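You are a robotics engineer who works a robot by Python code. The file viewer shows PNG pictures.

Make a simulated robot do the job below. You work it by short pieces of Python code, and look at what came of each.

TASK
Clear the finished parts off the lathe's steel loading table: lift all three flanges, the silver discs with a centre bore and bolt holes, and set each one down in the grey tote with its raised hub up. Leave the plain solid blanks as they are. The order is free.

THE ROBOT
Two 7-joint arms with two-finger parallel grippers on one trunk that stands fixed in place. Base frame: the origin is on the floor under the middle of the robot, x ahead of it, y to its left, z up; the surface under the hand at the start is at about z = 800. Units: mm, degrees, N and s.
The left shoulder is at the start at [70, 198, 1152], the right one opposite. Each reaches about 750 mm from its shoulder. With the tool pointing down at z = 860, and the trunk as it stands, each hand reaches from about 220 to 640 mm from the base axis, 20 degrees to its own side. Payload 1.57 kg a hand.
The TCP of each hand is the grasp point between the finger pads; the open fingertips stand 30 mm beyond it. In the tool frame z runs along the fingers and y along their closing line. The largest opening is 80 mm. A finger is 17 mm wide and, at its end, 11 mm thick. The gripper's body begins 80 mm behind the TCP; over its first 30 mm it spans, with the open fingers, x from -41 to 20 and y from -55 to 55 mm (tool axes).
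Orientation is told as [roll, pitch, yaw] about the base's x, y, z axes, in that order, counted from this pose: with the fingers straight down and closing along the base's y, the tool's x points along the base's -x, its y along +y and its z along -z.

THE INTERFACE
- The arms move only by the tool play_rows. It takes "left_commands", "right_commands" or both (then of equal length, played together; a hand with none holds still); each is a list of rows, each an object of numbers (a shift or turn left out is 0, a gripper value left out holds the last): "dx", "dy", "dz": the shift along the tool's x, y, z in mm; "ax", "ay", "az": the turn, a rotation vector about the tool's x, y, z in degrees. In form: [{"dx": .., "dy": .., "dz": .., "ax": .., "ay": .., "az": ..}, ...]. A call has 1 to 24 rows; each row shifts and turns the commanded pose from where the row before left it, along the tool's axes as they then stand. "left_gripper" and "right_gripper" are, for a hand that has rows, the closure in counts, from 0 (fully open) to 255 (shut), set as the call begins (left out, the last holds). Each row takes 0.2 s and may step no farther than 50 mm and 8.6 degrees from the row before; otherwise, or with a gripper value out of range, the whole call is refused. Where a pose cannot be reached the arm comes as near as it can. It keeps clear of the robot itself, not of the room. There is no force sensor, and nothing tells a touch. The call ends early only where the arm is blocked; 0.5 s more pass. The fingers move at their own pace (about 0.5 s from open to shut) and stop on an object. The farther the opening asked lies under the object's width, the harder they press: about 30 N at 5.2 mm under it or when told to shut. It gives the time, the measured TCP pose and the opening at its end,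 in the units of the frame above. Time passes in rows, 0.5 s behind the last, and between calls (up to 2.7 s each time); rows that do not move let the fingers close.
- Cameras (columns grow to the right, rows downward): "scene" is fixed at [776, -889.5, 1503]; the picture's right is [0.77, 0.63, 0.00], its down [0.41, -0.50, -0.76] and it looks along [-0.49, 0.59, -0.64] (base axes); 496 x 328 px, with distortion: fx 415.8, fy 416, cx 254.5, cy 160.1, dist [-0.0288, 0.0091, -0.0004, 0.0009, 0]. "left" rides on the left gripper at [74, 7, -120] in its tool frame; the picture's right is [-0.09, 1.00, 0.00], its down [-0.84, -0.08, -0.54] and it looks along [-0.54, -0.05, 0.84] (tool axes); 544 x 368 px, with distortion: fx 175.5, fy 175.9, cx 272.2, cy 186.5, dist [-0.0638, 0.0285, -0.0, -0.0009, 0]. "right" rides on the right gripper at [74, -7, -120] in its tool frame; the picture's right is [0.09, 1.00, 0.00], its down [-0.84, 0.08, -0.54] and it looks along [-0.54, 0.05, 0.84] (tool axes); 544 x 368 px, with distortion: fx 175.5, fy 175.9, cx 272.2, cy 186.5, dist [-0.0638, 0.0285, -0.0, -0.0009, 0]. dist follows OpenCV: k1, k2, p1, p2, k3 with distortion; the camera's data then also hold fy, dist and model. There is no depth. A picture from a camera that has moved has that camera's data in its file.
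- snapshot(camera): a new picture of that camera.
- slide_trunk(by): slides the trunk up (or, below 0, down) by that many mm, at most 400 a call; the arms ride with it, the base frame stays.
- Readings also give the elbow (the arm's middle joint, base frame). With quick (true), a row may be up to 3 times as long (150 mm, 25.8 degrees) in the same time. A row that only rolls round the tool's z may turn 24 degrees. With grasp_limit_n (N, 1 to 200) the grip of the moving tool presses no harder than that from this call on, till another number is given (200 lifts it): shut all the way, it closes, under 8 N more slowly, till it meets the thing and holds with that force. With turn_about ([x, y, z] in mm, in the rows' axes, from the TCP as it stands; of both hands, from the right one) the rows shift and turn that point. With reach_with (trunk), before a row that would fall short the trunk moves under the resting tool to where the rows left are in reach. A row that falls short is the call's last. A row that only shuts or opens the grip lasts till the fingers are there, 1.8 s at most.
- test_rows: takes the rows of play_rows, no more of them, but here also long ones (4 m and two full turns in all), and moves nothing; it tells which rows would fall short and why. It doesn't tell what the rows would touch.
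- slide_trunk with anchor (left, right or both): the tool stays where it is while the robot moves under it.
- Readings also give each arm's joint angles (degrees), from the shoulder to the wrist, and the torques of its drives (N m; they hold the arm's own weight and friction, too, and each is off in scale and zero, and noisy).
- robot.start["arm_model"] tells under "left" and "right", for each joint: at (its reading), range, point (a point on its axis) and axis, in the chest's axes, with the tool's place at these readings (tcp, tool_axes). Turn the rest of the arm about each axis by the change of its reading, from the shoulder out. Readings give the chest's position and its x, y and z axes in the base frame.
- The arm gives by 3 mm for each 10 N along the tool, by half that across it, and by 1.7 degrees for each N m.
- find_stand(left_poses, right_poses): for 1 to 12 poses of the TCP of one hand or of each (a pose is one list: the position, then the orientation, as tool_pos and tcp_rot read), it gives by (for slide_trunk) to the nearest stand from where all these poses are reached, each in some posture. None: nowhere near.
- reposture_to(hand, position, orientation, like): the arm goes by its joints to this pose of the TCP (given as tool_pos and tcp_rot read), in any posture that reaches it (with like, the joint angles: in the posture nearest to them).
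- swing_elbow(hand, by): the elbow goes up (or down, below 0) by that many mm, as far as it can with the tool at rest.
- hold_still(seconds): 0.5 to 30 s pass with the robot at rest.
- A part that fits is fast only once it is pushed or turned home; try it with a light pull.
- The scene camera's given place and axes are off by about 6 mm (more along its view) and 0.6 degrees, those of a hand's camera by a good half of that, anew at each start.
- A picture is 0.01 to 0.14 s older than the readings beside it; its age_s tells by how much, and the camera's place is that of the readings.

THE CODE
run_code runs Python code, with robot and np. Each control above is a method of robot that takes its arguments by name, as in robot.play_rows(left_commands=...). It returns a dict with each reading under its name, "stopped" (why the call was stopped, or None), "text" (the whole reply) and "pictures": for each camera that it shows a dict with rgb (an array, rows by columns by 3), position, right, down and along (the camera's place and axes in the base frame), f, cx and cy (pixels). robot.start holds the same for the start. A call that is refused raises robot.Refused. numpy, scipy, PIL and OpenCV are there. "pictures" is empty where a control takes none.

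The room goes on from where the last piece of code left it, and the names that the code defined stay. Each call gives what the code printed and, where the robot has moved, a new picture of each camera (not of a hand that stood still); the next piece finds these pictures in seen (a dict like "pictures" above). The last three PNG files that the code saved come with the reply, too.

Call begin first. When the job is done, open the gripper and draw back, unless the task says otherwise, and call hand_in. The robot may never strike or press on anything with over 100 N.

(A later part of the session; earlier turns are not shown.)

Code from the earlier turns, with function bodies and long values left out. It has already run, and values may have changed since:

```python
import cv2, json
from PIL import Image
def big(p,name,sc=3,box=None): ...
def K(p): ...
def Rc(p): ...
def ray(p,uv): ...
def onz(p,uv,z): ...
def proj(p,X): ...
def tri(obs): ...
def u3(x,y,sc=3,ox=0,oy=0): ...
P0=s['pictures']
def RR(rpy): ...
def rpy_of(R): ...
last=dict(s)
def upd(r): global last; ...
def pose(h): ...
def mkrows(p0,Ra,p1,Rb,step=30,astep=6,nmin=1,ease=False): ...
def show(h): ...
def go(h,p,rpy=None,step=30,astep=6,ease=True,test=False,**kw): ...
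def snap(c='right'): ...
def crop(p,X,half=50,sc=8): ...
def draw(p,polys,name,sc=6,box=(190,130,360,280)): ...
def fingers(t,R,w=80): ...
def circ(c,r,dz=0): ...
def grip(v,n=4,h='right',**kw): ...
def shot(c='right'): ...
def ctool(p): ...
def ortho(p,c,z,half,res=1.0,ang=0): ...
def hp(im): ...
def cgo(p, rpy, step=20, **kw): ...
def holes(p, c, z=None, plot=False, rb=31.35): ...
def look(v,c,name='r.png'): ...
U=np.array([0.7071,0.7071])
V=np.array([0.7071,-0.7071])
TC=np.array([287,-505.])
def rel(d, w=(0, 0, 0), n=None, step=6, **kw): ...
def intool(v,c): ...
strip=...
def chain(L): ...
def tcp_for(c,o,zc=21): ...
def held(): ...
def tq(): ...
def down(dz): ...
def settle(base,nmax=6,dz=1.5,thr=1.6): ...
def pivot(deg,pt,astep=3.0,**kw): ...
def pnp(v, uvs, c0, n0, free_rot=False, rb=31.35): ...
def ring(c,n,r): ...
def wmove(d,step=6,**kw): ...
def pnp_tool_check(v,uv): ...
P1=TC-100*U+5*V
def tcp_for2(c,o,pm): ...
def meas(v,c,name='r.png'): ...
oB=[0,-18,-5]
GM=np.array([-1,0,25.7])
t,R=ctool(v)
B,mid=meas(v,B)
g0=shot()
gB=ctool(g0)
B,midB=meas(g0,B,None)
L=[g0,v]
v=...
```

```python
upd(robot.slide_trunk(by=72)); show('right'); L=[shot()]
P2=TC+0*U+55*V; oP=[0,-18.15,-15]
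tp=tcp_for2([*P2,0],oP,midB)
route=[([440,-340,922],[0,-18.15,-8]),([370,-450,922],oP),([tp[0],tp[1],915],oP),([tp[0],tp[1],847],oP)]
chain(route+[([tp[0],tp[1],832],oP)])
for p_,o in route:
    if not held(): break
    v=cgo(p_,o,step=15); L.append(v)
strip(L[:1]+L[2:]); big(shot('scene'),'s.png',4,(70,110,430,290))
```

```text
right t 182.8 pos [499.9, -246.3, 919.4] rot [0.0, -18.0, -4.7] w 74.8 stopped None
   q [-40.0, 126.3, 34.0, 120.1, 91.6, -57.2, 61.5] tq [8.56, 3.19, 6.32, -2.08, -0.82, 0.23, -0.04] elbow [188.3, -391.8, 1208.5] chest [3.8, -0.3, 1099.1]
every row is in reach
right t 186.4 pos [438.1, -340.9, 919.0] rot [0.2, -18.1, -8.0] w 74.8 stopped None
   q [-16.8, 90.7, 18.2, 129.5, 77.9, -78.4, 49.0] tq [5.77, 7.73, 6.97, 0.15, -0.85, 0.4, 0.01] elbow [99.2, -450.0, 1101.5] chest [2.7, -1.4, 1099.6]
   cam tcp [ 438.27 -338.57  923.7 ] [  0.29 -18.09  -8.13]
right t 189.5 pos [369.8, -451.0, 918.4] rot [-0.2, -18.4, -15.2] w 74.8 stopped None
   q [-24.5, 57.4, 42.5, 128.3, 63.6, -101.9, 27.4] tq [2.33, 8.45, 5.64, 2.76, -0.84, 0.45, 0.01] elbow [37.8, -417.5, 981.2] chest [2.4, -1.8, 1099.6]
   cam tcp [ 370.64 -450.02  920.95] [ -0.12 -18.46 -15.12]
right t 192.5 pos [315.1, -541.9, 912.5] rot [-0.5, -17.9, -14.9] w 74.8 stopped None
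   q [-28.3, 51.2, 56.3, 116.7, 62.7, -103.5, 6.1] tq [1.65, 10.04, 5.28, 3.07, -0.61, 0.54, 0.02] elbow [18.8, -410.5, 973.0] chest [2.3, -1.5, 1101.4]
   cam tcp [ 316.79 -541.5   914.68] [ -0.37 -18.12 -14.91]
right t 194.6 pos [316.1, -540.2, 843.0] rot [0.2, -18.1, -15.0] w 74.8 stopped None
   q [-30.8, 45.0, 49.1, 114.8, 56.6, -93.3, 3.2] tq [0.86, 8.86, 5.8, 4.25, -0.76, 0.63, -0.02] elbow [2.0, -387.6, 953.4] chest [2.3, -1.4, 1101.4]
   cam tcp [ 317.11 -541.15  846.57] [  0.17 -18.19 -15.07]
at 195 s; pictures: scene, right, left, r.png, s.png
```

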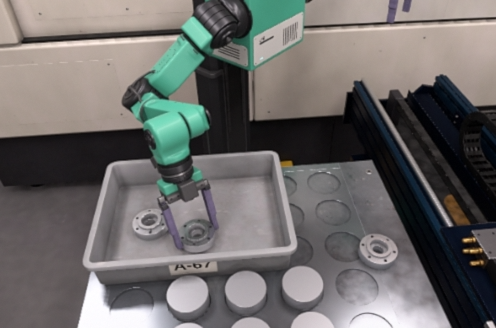

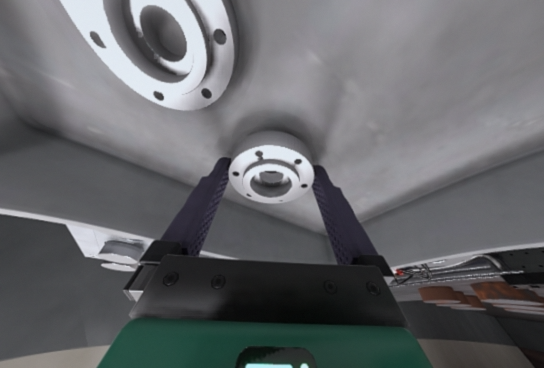

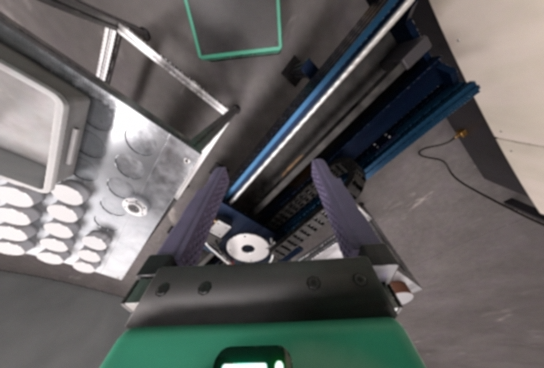

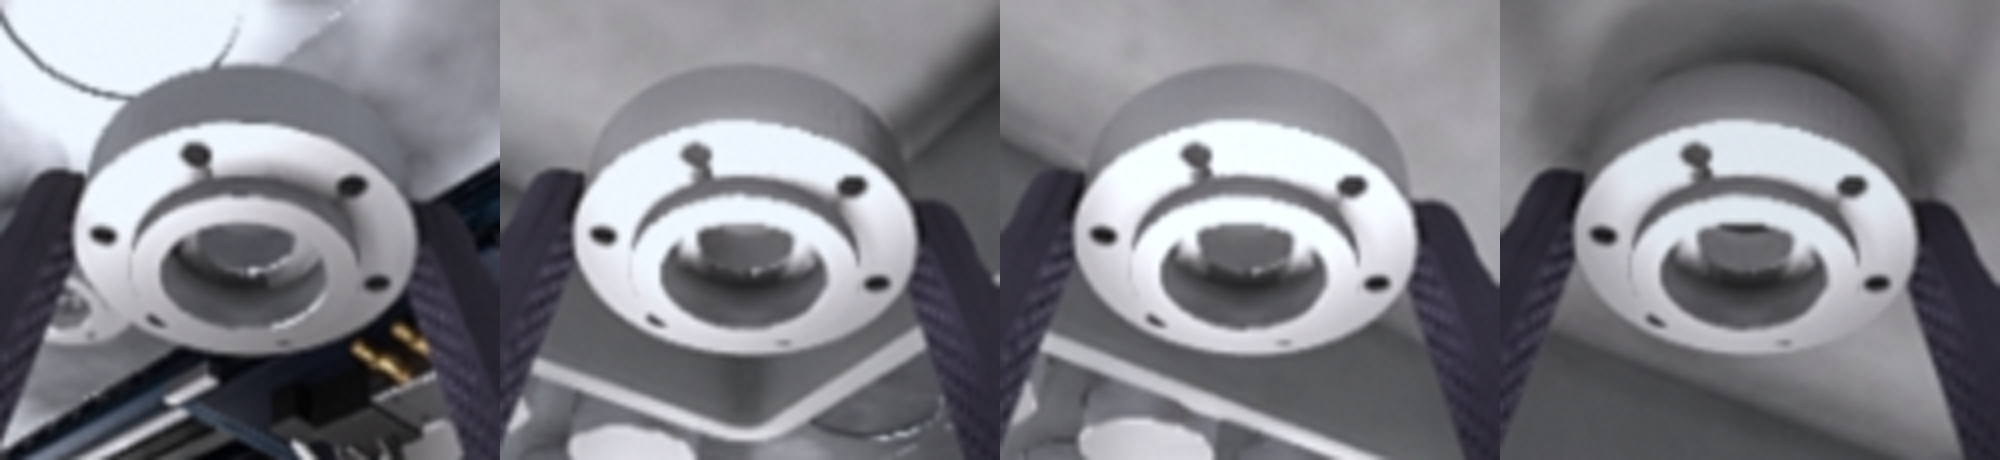

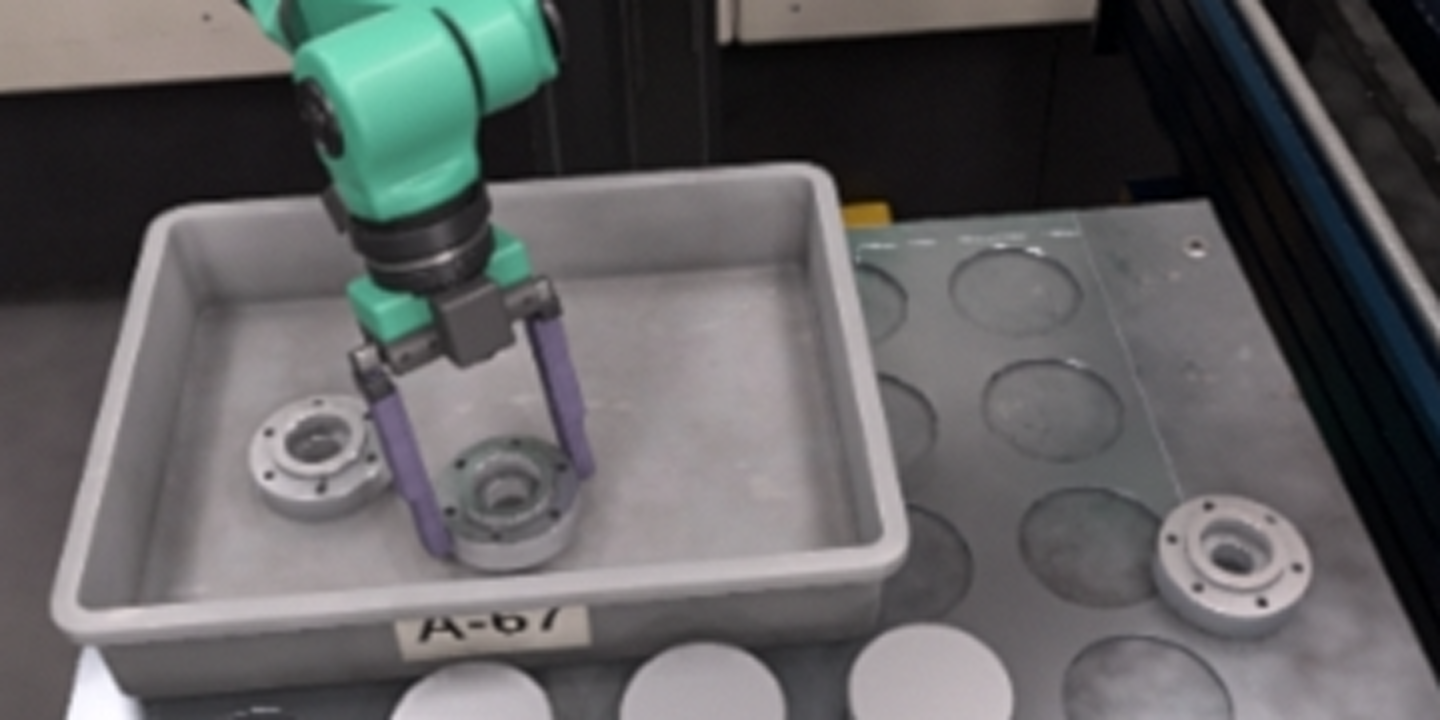

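```python
down(2); b=[tq()]; down(1.5); b.append(tq()); print(b)
v=settle(np.mean(b,0),nmax=8,dz=1.3,thr=1.5)
print((np.mean(b,0)-tq()))
```

```text
[array([ 1.31,  8.78,  5.48,  3.79, -0.73,  0.6 , -0.02]), array([ 0.79,  8.55,  5.61,  3.82, -0.67,  0.54, -0.01])]
0 read z 839.5 cam z 843.0 w 74.8 tq [ 1.5   9.46  5.52  3.85 -0.7   0.57 -0.01] drop -0.67
1 read z 838.3 cam z 842.0 w 74.8 tq [ 1.57  9.37  5.41  3.88 -0.73  0.58  0.  ] drop -0.56
2 read z 838.0 cam z 841.5 w 74.8 tq [ 0.79  8.68  5.42  4.19 -0.71  0.58 -0.01] drop -0.06
3 read z 835.5 cam z 839.5 w 74.8 tq [ 0.93  8.56  5.33  4.02 -0.73  0.47  0.05] drop 0.13
4 read z 835.4 cam z 839.4 w 74.8 tq [ 0.41  8.28  4.05  3.29 -0.38  0.43  0.04] drop 1.29
5 read z 835.4 cam z 839.4 w 74.8 tq [-1.04  6.57  3.47  3.4  -0.04  0.   -0.01] drop 3.03
[ 2.09  2.09  2.07  0.4  -0.66  0.57 -0.  ]
at 198 s; pictures: scene, right
```

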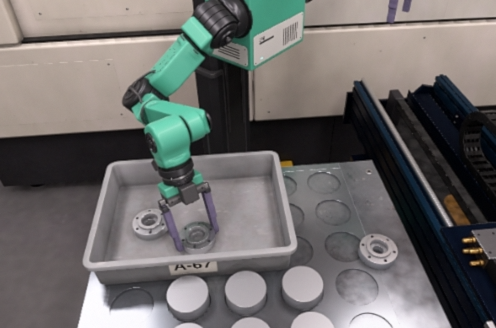

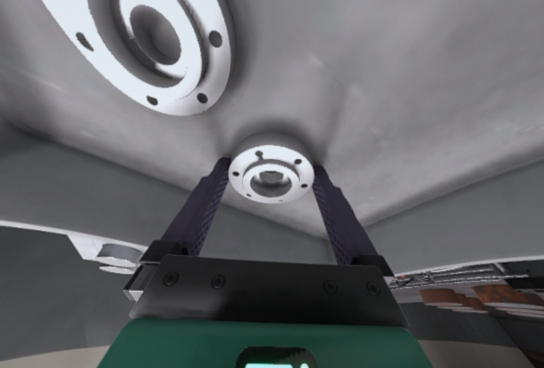

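```python
down(-2); grip(0,4)
v=wmove([0,0,35],step=8)
v=cgo([325,-530,925],[0,-18,-15],step=25)
v=cgo([480,-380,930],[0,-24,-14],step=30)
oC=[0,-24,-14]
v=cgo([570,-325,915],oC,step=30)
upd(robot.slide_trunk(by=-85,anchor='right')); show('right')
C=np.array([634,-333,821.])
chain([(tcp_for([C[0],C[1],860],oC,25),oC),(tcp_for([C[0],C[1],808],oC,25),oC)])
v=shot(); C,mid=meas(v,C,None)
big(v,'r.png',7,(200,90,350,210)); big(shot('scene'),'s.png',4,(70,110,430,290))
```

```text
right t 199.8 pos [317.4, -541.0, 835.3] rot [0.1, -18.1, -15.0] w 79.8 stopped None
   q [-30.8, 44.7, 47.9, 114.3, 55.8, -92.1, 3.1] tq [0.59, 8.73, 5.04, 3.64, -0.56, 0.4, 0.02] elbow [2.0, -390.3, 948.5] chest [0.7, -1.9, 1101.0]
right t 201.7 pos [317.2, -543.4, 870.6] rot [0.1, -18.1, -15.0] w 79.8 stopped None
   q [-30.6, 47.9, 52.2, 115.7, 59.5, -97.0, 4.7] tq [1.07, 8.95, 5.19, 3.34, -0.51, 0.34, 0.02] elbow [8.8, -397.3, 961.8] chest [0.7, -1.9, 1100.8]
   cam tcp [ 318.82 -541.01  875.07] [  0.12 -18.19 -15.22]
right t 203.1 pos [324.8, -530.7, 920.7] rot [0.0, -18.1, -14.6] w 79.8 stopped None
   q [-29.2, 53.2, 56.6, 118.4, 65.2, -103.9, 9.3] tq [1.35, 8.38, 5.25, 2.81, -0.5, 0.36, -0.03] elbow [19.7, -411.1, 977.0] chest [2.3, -0.5, 1098.9]
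   cam tcp [ 324.6  -528.84  924.21] [  0.07 -18.06 -14.66]
right t 205.9 pos [479.8, -380.7, 926.7] rot [-0.2, -23.9, -13.9] w 79.8 stopped None
   q [-21.2, 97.4, 18.7, 120.6, 76.0, -68.5, 51.3] tq [5.78, 7.58, 6.37, -0.18, -0.85, 0.43, -0.01] elbow [108.8, -443.2, 1126.8] chest [0.9, -1.3, 1099.3]
   cam tcp [ 479.3  -379.95  929.48] [ -0.24 -23.75 -13.9 ]
right t 207.9 pos [569.7, -326.8, 910.8] rot [0.2, -23.9, -14.1] w 79.8 stopped None
   q [-47.5, 129.4, 31.8, 100.8, 90.7, -49.5, 58.0] tq [8.66, 3.65, 5.62, -2.61, -0.7, 0.34, -0.02] elbow [213.9, -380.0, 1197.1] chest [1.4, -1.1, 1099.3]
   cam tcp [ 569.78 -326.89  913.93] [  0.18 -24.01 -14.05]
right t 209.9 pos [570.1, -326.8, 911.7] rot [0.3, -23.9, -14.0] w 79.8 stopped None
   q [-39.9, 129.3, 37.8, 97.7, 99.5, -61.4, 50.6] tq [8.15, 5.03, 5.68, -2.71, -0.85, 0.42, 0.08] elbow [197.6, -380.5, 1133.7] chest [2.5, 0.2, 1015.6]
every row is in reach
holes centre [ 637.46 -334.52  821.  ] r 31.55 phase 21.9 score 42.0 scaled [ 636.33 -334.33  822.07]
holes centre [ 636.26 -334.37  822.07] r 31.34 phase 22.0 score 42.0 scaled [ 636.31 -334.37  822.02]
   mid in tool [-18.64   7.98 121.22]
at 210 s; pictures: scene, right, left, r.png, s.png
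```

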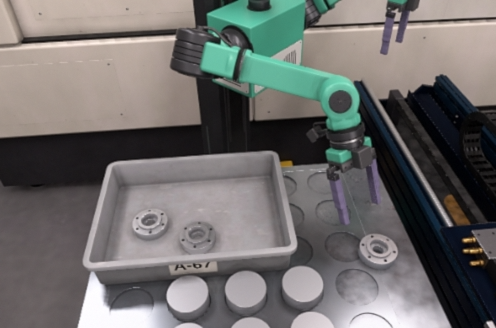

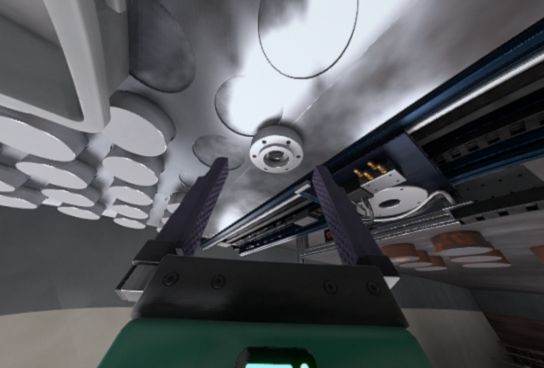

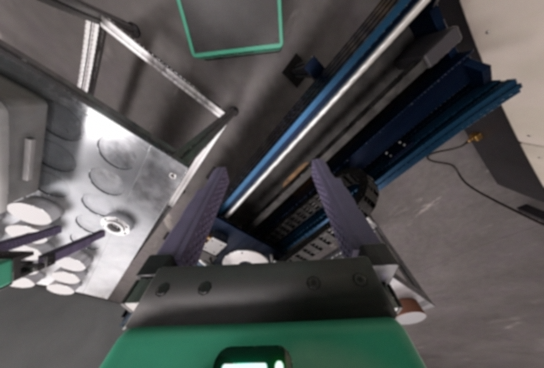

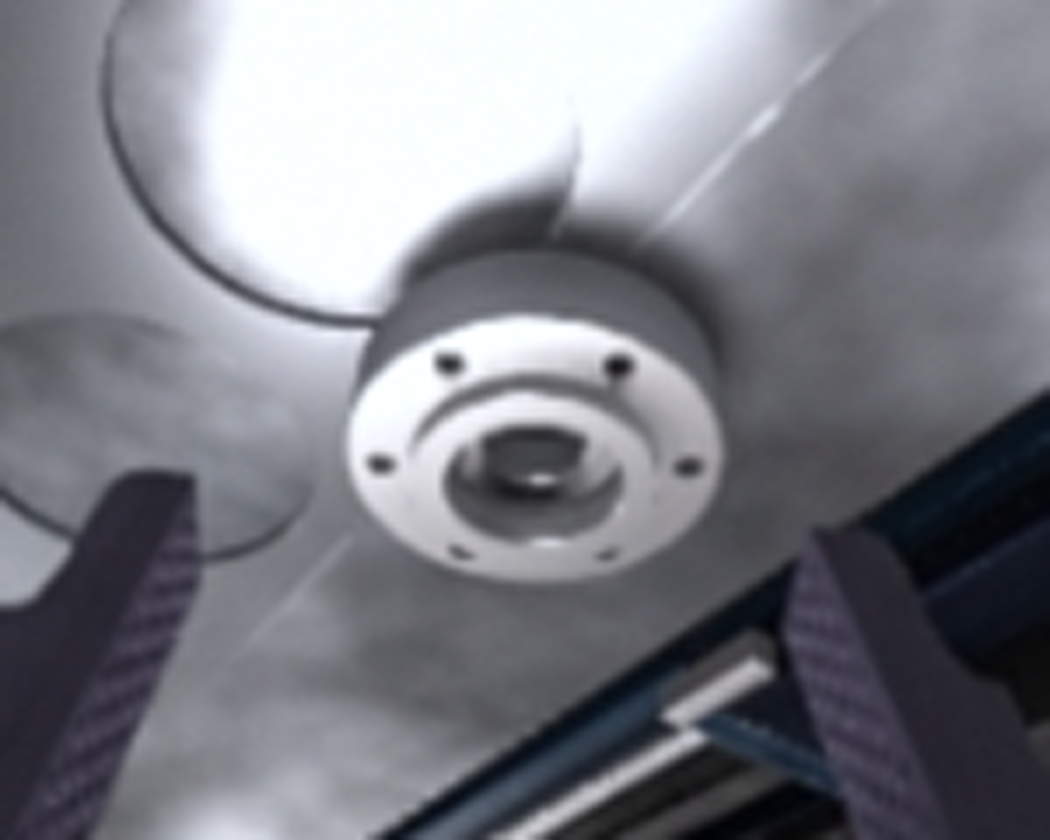

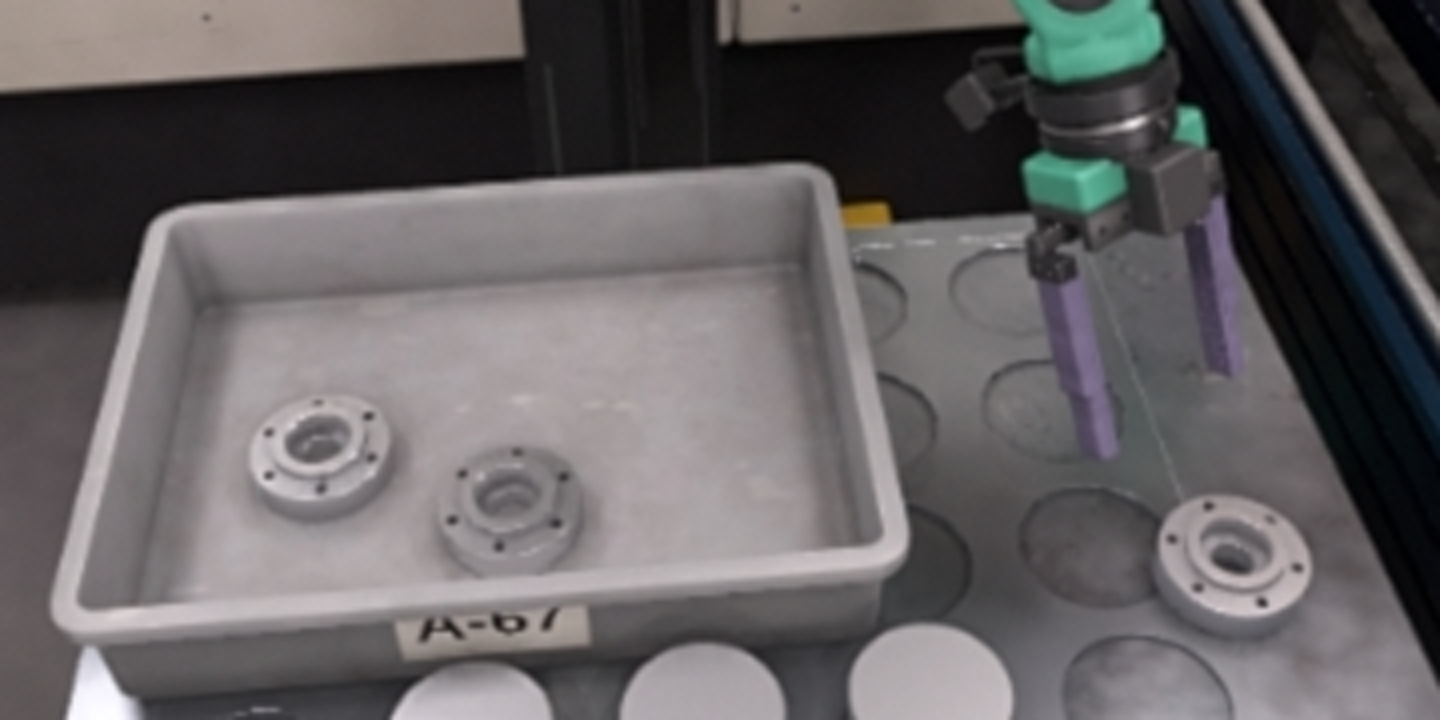

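```python
GM=np.array([-0.7,0,25.5])
v=cgo(tcp_for2(C+[0,0,-9.5+45],oC,GM),oC,step=20)
C,mid=meas(v,C,None)
t,R=ctool(v)
v=rel(mid-GM+R.T@[0,0,23],step=8)
C,mid=meas(v,C)
```

```text
right t 211.5 pos [624.7, -332.3, 874.9] rot [0.2, -23.8, -14.1] w 79.8 stopped None
   q [-55.2, 139.4, 42.4, 78.1, 104.3, -56.2, 43.3] tq [11.28, 2.8, 4.8, -2.73, -0.8, 0.46, 0.05] elbow [246.2, -348.2, 1116.5] chest [2.9, 0.2, 1015.6]
   cam tcp [ 624.74 -332.42  878.82] [  0.22 -23.89 -14.07]
holes centre [ 635.06 -334.3   822.02] r 31.23 phase 21.8 score 45.3 scaled [ 635.56 -334.39  821.48]
holes centre [ 635.5  -334.45  821.48] r 31.38 phase 21.9 score 45.3 scaled [ 635.38 -334.43  821.61]
   mid in tool [17.14  0.39 65.36]
right t 212.8 pos [625.3, -332.0, 856.0] rot [0.2, -24.0, -14.2] w 79.8 stopped None
   q [-57.1, 139.4, 41.3, 78.8, 102.9, -53.4, 44.8] tq [10.85, 2.68, 4.86, -2.76, -0.77, 0.42, 0.03] elbow [253.8, -346.9, 1106.9] chest [2.8, 0.3, 1015.6]
   cam tcp [ 625.75 -332.63  859.7 ] [  0.29 -24.03 -14.08]
holes centre [ 636.62 -335.56  821.61] r 31.78 phase 21.9 score 41.9 scaled [ 634.93 -335.22  823.18]
holes centre [ 634.92 -335.24  823.18] r 31.28 phase 22.0 score 41.9 scaled [ 635.19 -335.3   822.93]
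   mid in tool [ 9.89 -0.53 46.25]
at 213 s; pictures: scene, right, r.png
```

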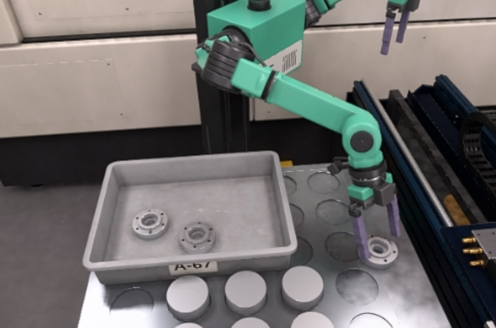

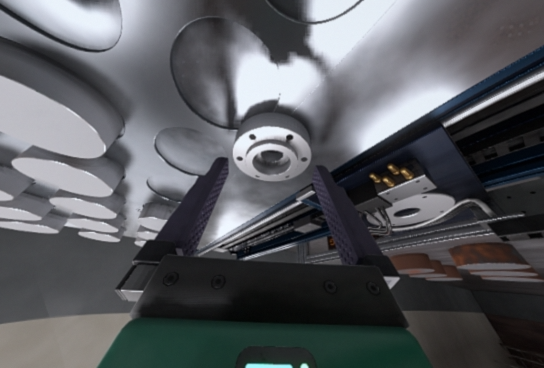

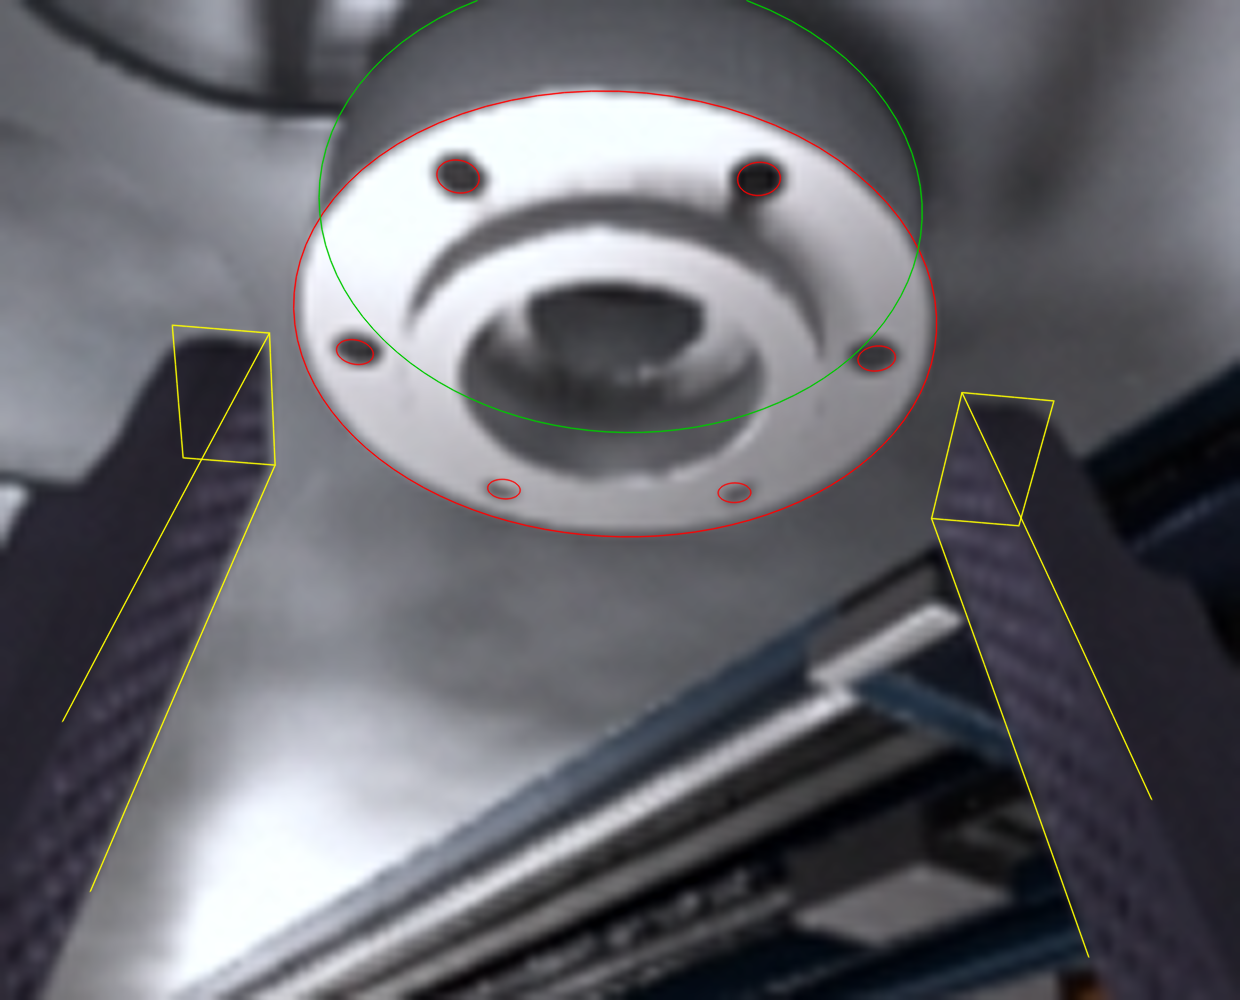

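```python
t,R=ctool(v)
v=rel(mid-GM+R.T@[0,0,3],step=5)
C,mid=meas(v,C,None)
if np.linalg.norm(mid-GM)<6:
    v=rel(mid-GM,step=3)
C,mid=meas(v,C)
big(shot('scene'),'s.png',8,(330,170,430,300))
```

```text
right t 215.2 pos [623.8, -332.3, 835.6] rot [0.3, -23.9, -14.1] w 79.8 stopped None
   q [-58.6, 139.0, 40.0, 80.3, 101.2, -50.6, 46.8] tq [11.23, 3.51, 4.77, -2.73, -0.76, 0.37, 0.05] elbow [251.8, -347.9, 1100.3] chest [2.8, 0.3, 1015.6]
   cam tcp [ 624.83 -330.87  838.42] [  0.24 -24.1  -14.03]
holes centre [ 635.27 -333.11  822.93] r 30.59 phase 22.2 score 31.1 scaled [ 638.35 -333.71  820.63]
holes centre [ 638.35 -333.67  820.63] r 31.32 phase 22.2 score 31.2 scaled [ 638.46 -333.7   820.55]
   mid in tool [-1.53  0.44 30.67]
right t 216.1 pos [628.3, -332.9, 831.5] rot [0.3, -23.9, -14.1] w 79.8 stopped None
   q [-59.9, 139.8, 40.5, 78.6, 101.7, -50.3, 46.0] tq [10.92, 3.34, 4.85, -3.15, -0.74, 0.46, 0.02] elbow [257.7, -344.7, 1098.3] chest [2.8, 0.3, 1015.6]
   cam tcp [ 627.38 -331.07  834.9 ] [  0.23 -23.94 -14.1 ]
holes centre [ 637.41 -333.86  820.55] r 31.4 phase 21.9 score 29.7 scaled [ 637.21 -333.82  820.7 ]
holes centre [ 637.22 -333.91  820.7 ] r 31.24 phase 21.8 score 29.7 scaled [ 637.66 -334.    820.37]
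   mid in tool [-0.02 -0.44 26.29]
at 216 s; pictures: scene, right, r.png, s.png
```

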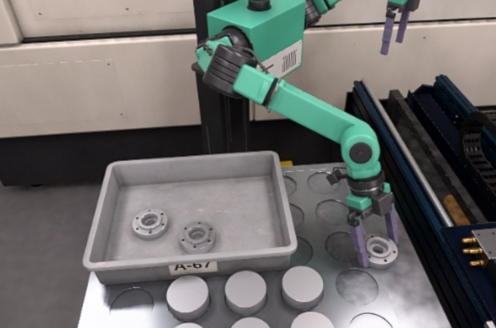

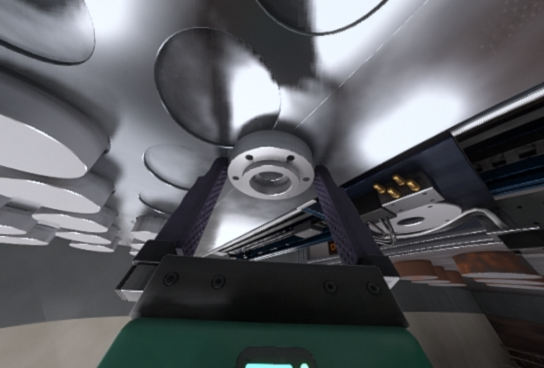

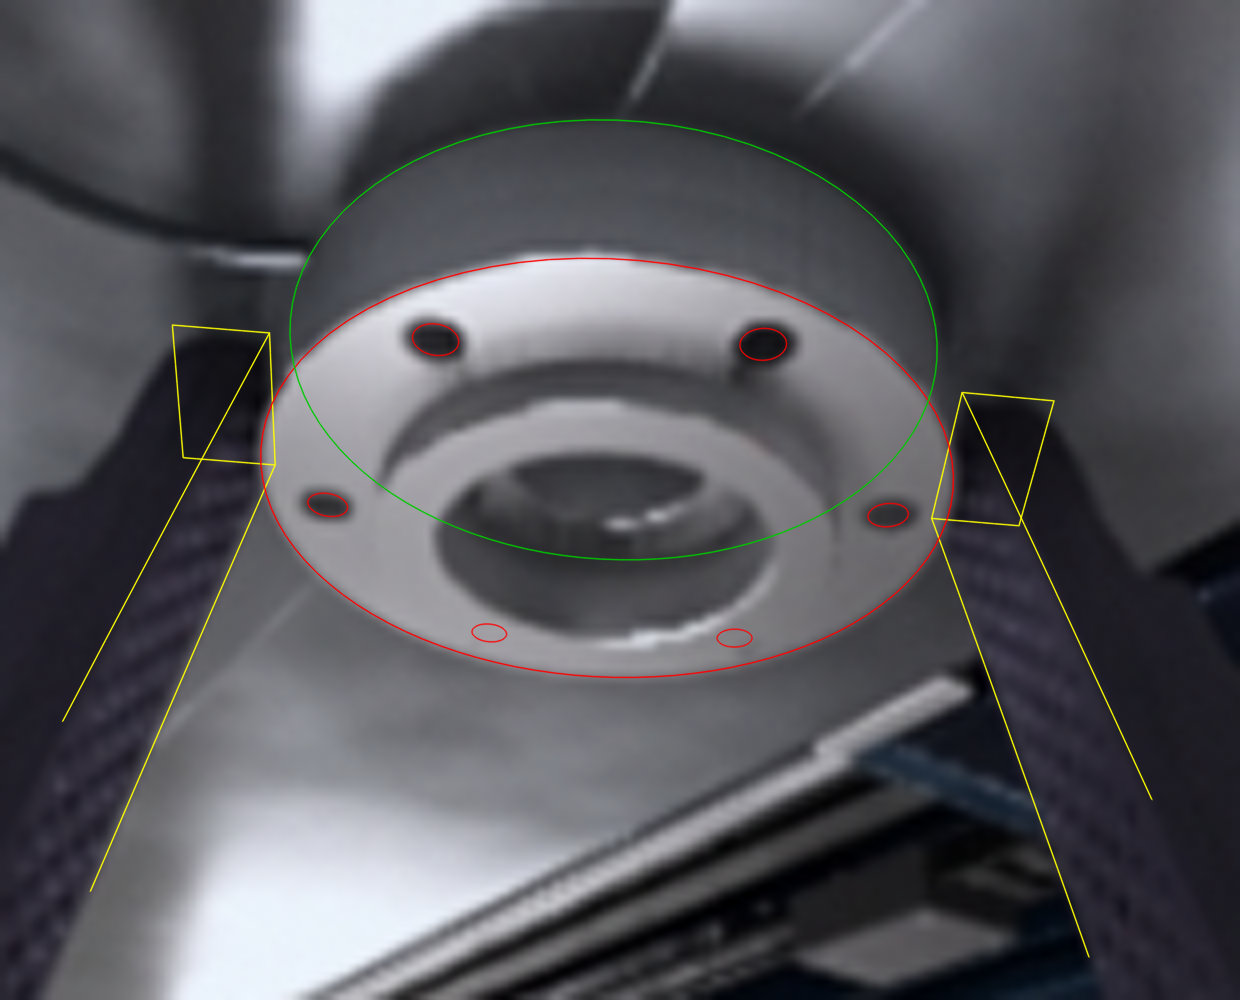

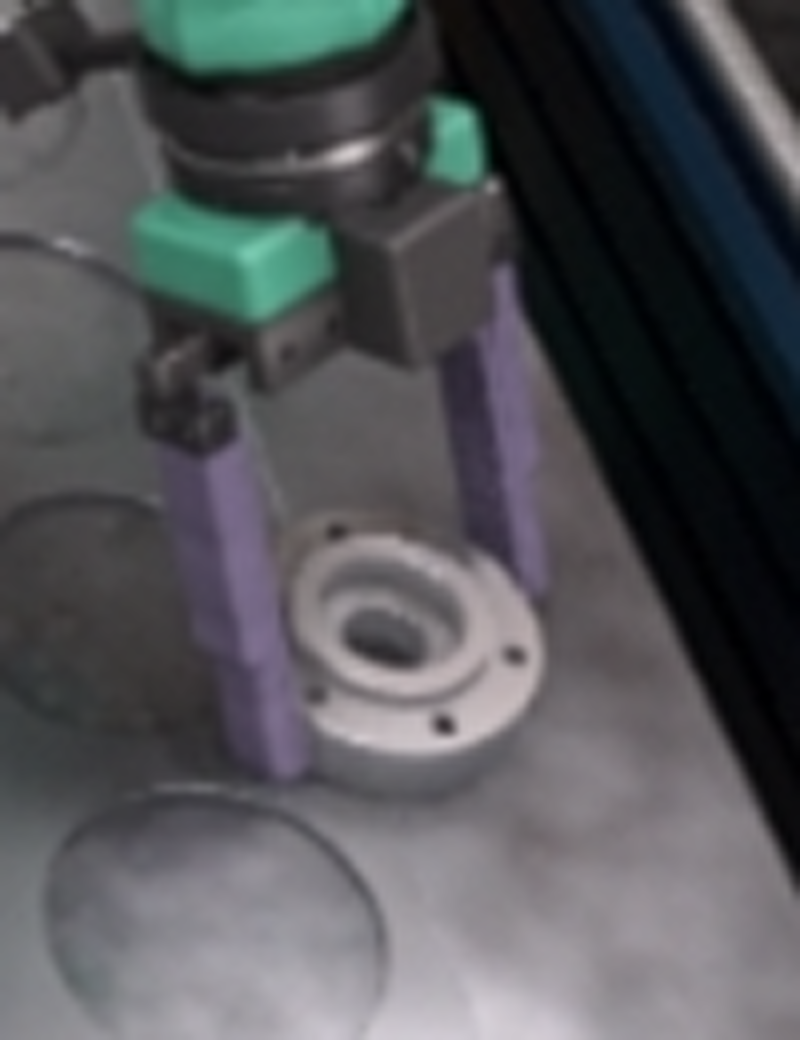

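```python
grip(255,5); g0=shot(); gC=ctool(g0); print(gC[0],rpy_of(gC[1])); C,midC=meas(g0,C,None)
v=wmove([0,0,15],step=5); L=[g0,v]
if held():
    v=cgo([545,-290,852],oC,step=12); L.append(v)
if held():
    upd(robot.hold_still(seconds=3)); show('right'); L.append(shot())
strip(L)
```

```text
right t 217.5 pos [628.3, -332.9, 831.5] rot [-0.1, -24.1, -13.9] w 74.9 stopped None
   q [-59.8, 139.8, 40.3, 78.9, 101.3, -50.1, 46.3] tq [10.75, 2.37, 4.65, -2.83, -0.84, 0.45, 0.08] elbow [258.3, -347.2, 1099.9] chest [2.8, 0.3, 1015.6]
[ 628.03 -331.91  835.58] [  0.07 -24.18 -13.87]
holes centre [ 639.29 -334.59  820.37] r 31.7 phase 22.1 score 30.3 scaled [ 637.92 -334.32  821.38]
holes centre [ 637.87 -334.3   821.38] r 31.31 phase 22.1 score 30.3 scaled [ 638.03 -334.34  821.26]
   mid in tool [ 0.36  0.02 25.94]
right t 218.8 pos [627.5, -333.1, 847.1] rot [0.0, -24.0, -14.0] w 74.9 stopped None
   q [-58.1, 139.6, 40.9, 78.9, 102.2, -52.2, 45.4] tq [11.86, 2.67, 5.42, -3.39, -0.84, 0.44, -0.03] elbow [253.5, -346.5, 1104.2] chest [2.4, -0.5, 1016.3]
   cam tcp [ 627.93 -332.47  849.91] [  0.07 -24.05 -13.93]
right t 221.7 pos [544.4, -289.9, 847.6] rot [0.0, -23.9, -14.4] w 74.9 stopped None
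   q [-41.0, 129.1, 31.1, 111.1, 88.3, -53.5, 66.9] tq [8.98, 4.45, 6.46, -3.06, -0.88, 0.35, -0.01] elbow [199.9, -383.5, 1124.2] chest [1.9, -0.6, 1016.3]
   cam tcp [ 544.21 -289.05  851.01] [ -0.07 -24.06 -14.38]
right t 224.7 pos [545.2, -289.5, 847.5] rot [0.0, -23.9, -14.3] w 74.9 stopped None
   q [-41.1, 129.2, 31.2, 110.9, 88.4, -53.5, 66.7] tq [8.96, 4.32, 6.12, -2.72, -0.93, 0.34, 0.02] elbow [199.9, -383.5, 1124.2] chest [2.0, -0.5, 1016.3]
at 225 s; pictures: scene, right, r.png
```

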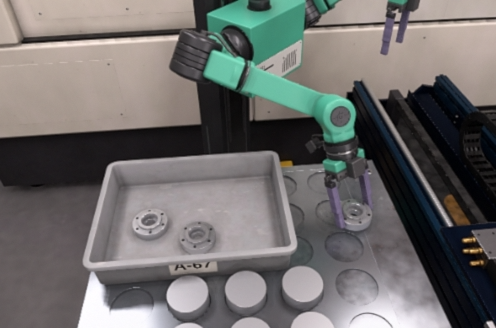

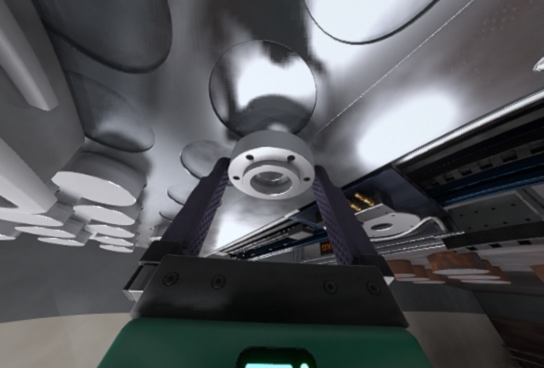

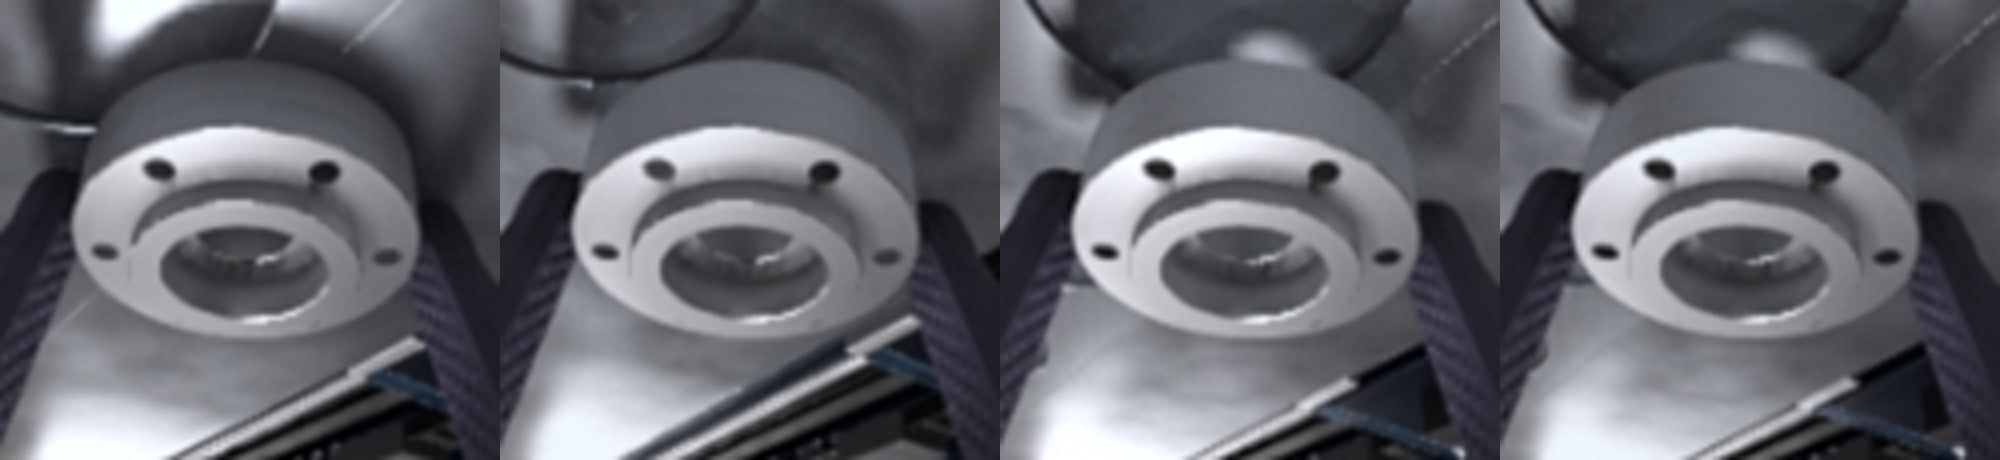

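```python
upd(robot.slide_trunk(by=80)); show('right'); L=[shot()]
P3=TC+103*U+15*V; oP=[0,-24.1,0]
tp=tcp_for2([*P3,0],oP,midC)
route=[([460,-350,922],[0,-24.1,-8]),([tp[0],tp[1],920],oP),([tp[0],tp[1],848],oP)]
chain(route+[([tp[0],tp[1],832],oP)])
for p_,o in route:
    if not held(): break
    v=cgo(p_,o,step=15); L.append(v)
strip(L); big(shot('scene'),'s.png',4,(70,110,430,290))
```

```text
right t 226.2 pos [544.9, -290.6, 927.6] rot [0.0, -24.0, -14.4] w 74.9 stopped None
   q [-40.7, 129.4, 30.9, 110.9, 88.8, -53.4, 66.6] tq [9.49, 4.74, 6.34, -2.9, -0.86, 0.27, -0.01] elbow [199.2, -382.2, 1205.4] chest [3.5, -1.1, 1094.6]
every row is in reach
right t 228.8 pos [460.4, -351.6, 919.2] rot [-0.4, -24.1, -7.8] w 74.9 stopped None
   q [-11.6, 90.2, 11.4, 128.1, 71.8, -73.5, 48.7] tq [5.37, 8.18, 7.12, 0.18, -1.08, 0.46, 0.07] elbow [96.8, -446.2, 1096.0] chest [1.0, -0.6, 1094.1]
   cam tcp [ 460.5  -350.16  921.92] [ -0.43 -24.17  -7.77]
right t 232.0 pos [361.5, -443.2, 917.2] rot [0.3, -24.1, 0.0] w 74.9 stopped None
   q [-25.4, 49.4, 48.8, 131.6, 66.0, -100.4, 8.1] tq [1.91, 8.14, 5.6, 2.92, -0.55, 0.53, -0.05] elbow [25.1, -403.7, 953.6] chest [0.5, -0.7, 1094.1]
   cam tcp [ 360.08 -444.75  920.1 ] [  0.33 -24.18  -0.07]
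right t 233.9 pos [359.8, -442.8, 846.8] rot [0.3, -24.1, -0.1] w 74.9 stopped None
   q [-31.7, 43.3, 41.1, 129.9, 56.7, -88.7, 4.2] tq [1.82, 7.82, 5.32, 4.03, -0.71, 0.61, 0.01] elbow [-1.1, -382.0, 938.5] chest [1.5, -1.5, 1096.0]
   cam tcp [ 359.77 -441.38  849.19] [  0.28 -24.08  -0.07]
at 234 s; pictures: scene, right, left, r.png, s.png
```

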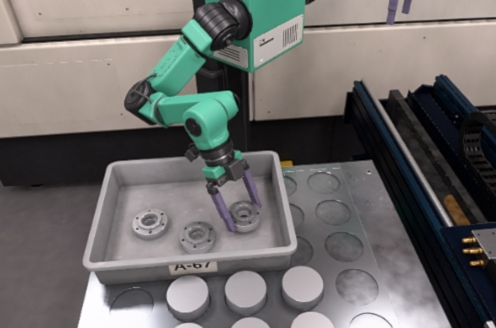

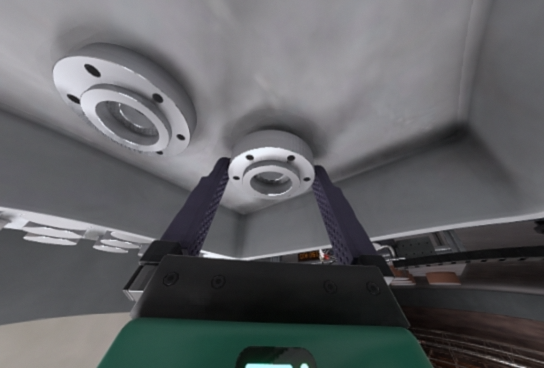

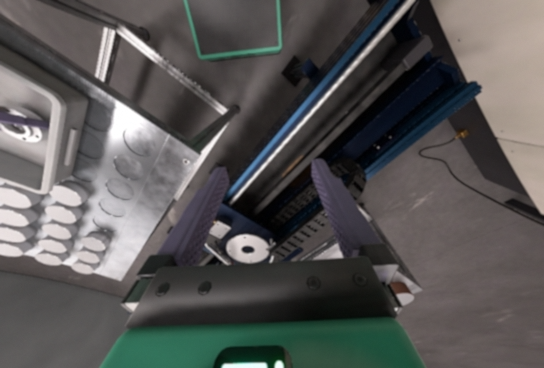

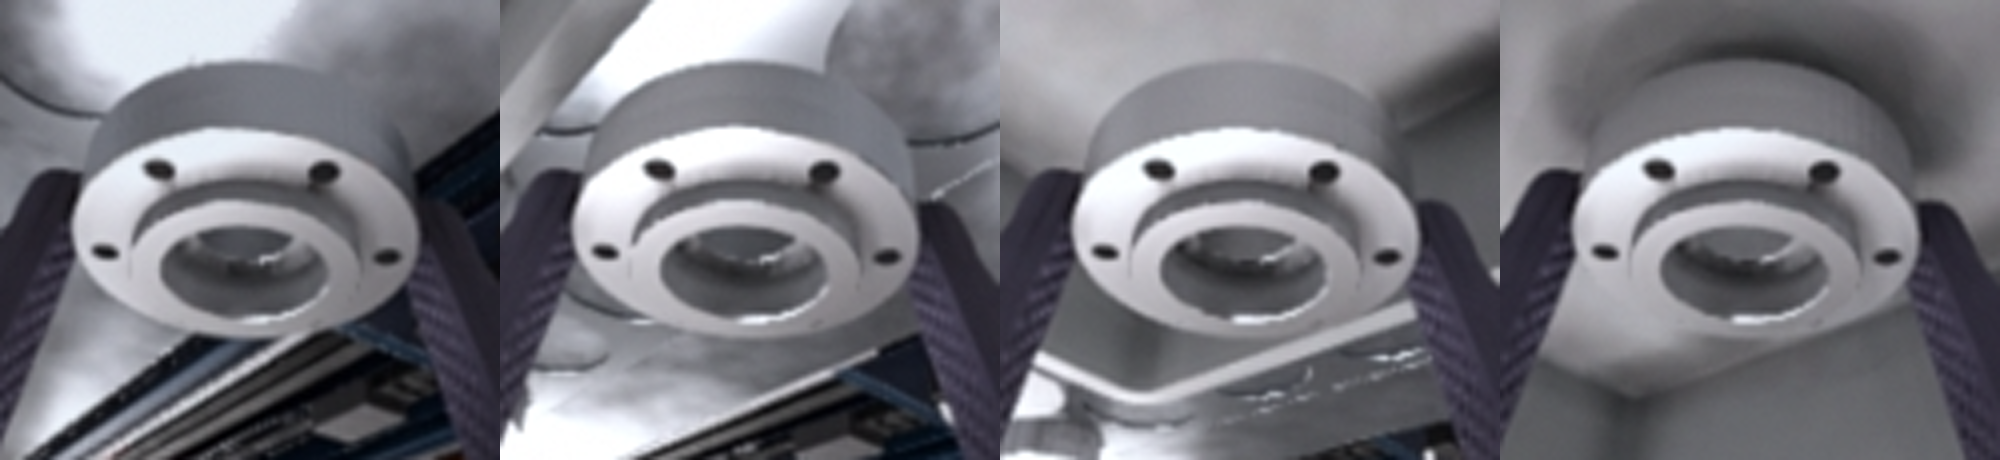

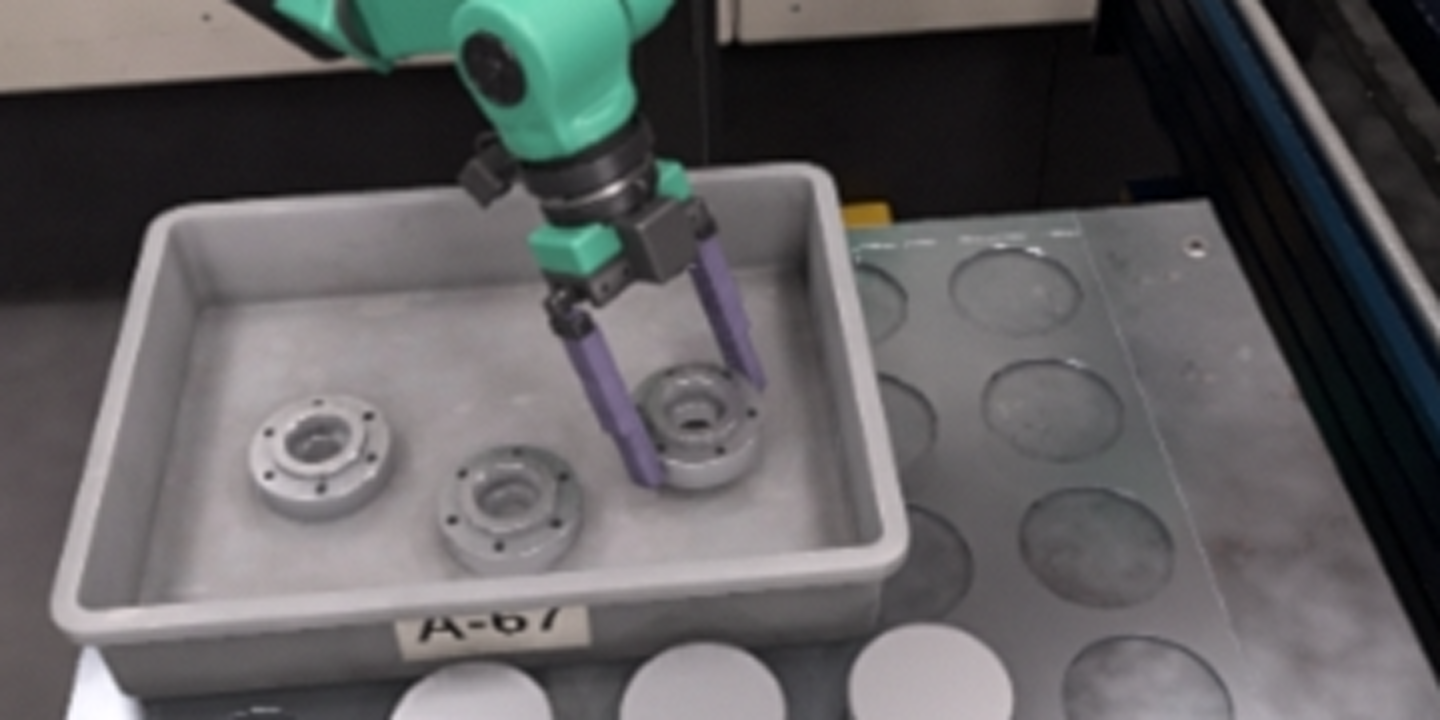

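```python
down(3); b=[tq()]; down(2); b.append(tq()); print(b)
v=settle(np.mean(b,0),nmax=8,dz=1.3,thr=1.3)
print((np.mean(b,0)-tq()))
```

```text
[array([ 1.03,  6.82,  5.14,  3.96, -0.69,  0.65,  0.  ]), array([ 1.23,  7.02,  5.65,  4.4 , -0.76,  0.73, -0.04])]
0 read z 839.0 cam z 843.1 w 74.9 tq [ 1.78  7.49  5.41  3.98 -0.68  0.66  0.  ] drop -0.4
1 read z 838.1 cam z 840.7 w 74.9 tq [ 1.08  6.89  5.13  3.77 -0.67  0.66 -0.02] drop 0.35
2 read z 835.9 cam z 839.9 w 74.9 tq [ 1.98  8.02  5.23  3.94 -0.62  0.57  0.04] drop -0.68
3 read z 835.0 cam z 838.9 w 74.9 tq [ 1.82  7.68  5.11  3.93 -0.71  0.65  0.  ] drop -0.35
4 read z 834.5 cam z 839.0 w 74.9 tq [ 0.56  6.67  4.57  3.65 -0.58  0.65  0.06] drop 0.92
5 read z 834.5 cam z 839.1 w 74.9 tq [-0.47  5.68  3.02  3.31 -0.04  0.05 -0.01] drop 2.74
[ 1.6   1.24  2.37  0.87 -0.68  0.64 -0.01]
at 238 s; pictures: scene, right
```

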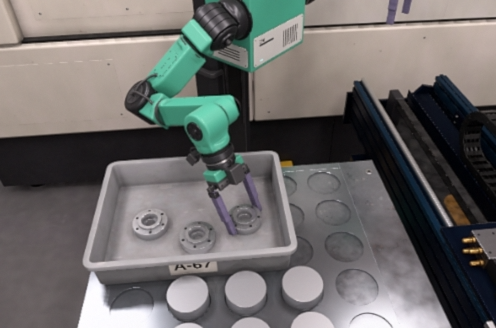

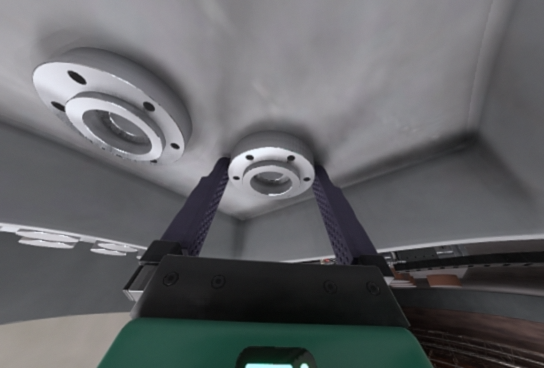

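```python
down(-1.8); grip(0,4)
v=wmove([0,0,35],step=8)
v=cgo([370,-440,960],[0,-15,0],step=25)
upd(robot.slide_trunk(by=55)); show('right')
v=cgo([380,-440,1030],[0,0,0],step=25); fin=v
for c in ([*P1,823],[*P2,823],[*P3,823]): holes(fin,np.array(c,float))
v=cgo([340,-400,1150],[0,0,0],step=25)
sc=shot('scene')
a=cv2.resize(P0['scene']['rgb'][130:,60:440],None,fx=3,fy=3,interpolation=cv2.INTER_CUBIC);b_=cv2.resize(sc['rgb'][130:,60:440],None,fx=3,fy=3,interpolation=cv2.INTER_CUBIC)
Image.fromarray(np.vstack([a,b_])).save('s.png')
Image.fromarray(cv2.resize(np.vstack([P0['right']['rgb'][:280,:420],v['rgb'][:280,:420]]),None,fx=2.6,fy=2.6,interpolation=cv2.INTER_CUBIC)).save('r.png')
```

```text
right t 239.6 pos [359.3, -441.8, 835.3] rot [0.0, -24.2, 0.1] w 80.0 stopped None
   q [-32.3, 42.4, 39.5, 129.4, 55.0, -86.7, 3.7] tq [0.29, 6.48, 4.51, 2.98, -0.62, 0.2, 0.03] elbow [-4.4, -381.9, 939.7] chest [2.2, -0.2, 1094.6]
right t 241.6 pos [358.9, -442.0, 870.4] rot [0.0, -24.2, 0.0] w 80.1 stopped None
   q [-30.1, 44.7, 43.8, 131.5, 59.2, -92.7, 5.5] tq [1.22, 6.85, 4.81, 3.49, -0.53, 0.43, 0.05] elbow [4.6, -388.7, 944.7] chest [2.3, -0.7, 1094.6]
   cam tcp [ 358.97 -439.65  872.58] [  0.14 -24.18   0.07]
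right t 243.2 pos [372.1, -441.7, 957.4] rot [-0.2, -15.2, 0.0] w 80.1 stopped None
   q [-22.9, 66.6, 48.0, 123.9, 78.3, -106.1, 16.0] tq [3.23, 8.84, 5.16, 1.25, -0.49, 0.35, -0.03] elbow [55.5, -437.7, 1015.8] chest [1.6, 0.1, 1094.8]
   cam tcp [ 373.42 -441.81  959.11] [ -0.1  -15.07  -0.01]
right t 244.4 pos [372.8, -443.3, 1010.5] rot [-0.2, -15.2, 0.0] w 80.1 stopped None
   q [-23.4, 66.8, 48.3, 123.8, 78.5, -105.9, 16.1] tq [3.14, 8.85, 5.68, 1.54, -0.47, 0.23, 0.04] elbow [55.5, -437.5, 1070.2] chest [1.6, -0.8, 1149.0]
right t 245.9 pos [379.1, -439.8, 1026.0] rot [0.0, 0.4, -0.1] w 80.1 stopped None
   q [-21.7, 87.6, 39.8, 109.8, 94.2, -108.0, 19.2] tq [4.1, 8.77, 6.03, 0.01, -0.52, 0.01, -0.03] elbow [95.4, -450.5, 1149.1] chest [2.0, -0.6, 1149.0]
   cam tcp [ 379.57 -440.32 1028.51] [ 0.08  0.31 -0.06]
holes centre [ 220.33 -581.48  823.  ] r 30.64 phase 21.6 score 22.0 scaled [ 218.36 -584.6   815.53]
holes centre [ 326.14 -542.64  823.  ] r 31.23 phase 6.9 score 47.9 scaled [ 326.22 -543.02  821.72]
holes centre [ 369.31 -441.31  823.  ] r 31.14 phase 36.2 score 48.7 scaled [ 369.73 -441.28  820.86]
right t 247.1 pos [362.0, -423.8, 1074.7] rot [0.0, 0.1, 0.0] w 80.1 stopped None
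   q [-16.4, 88.7, 44.0, 112.3, 99.9, -115.9, 23.9] tq [3.98, 9.27, 5.74, -0.22, -0.44, 0.1, 0.0] elbow [92.1, -450.7, 1157.8] chest [1.7, -0.6, 1149.0]
   cam tcp [ 364.21 -423.55 1078.63] [ 0.08  0.14 -0.02]
at 247 s; pictures: scene, right, left, s.png, r.png
```

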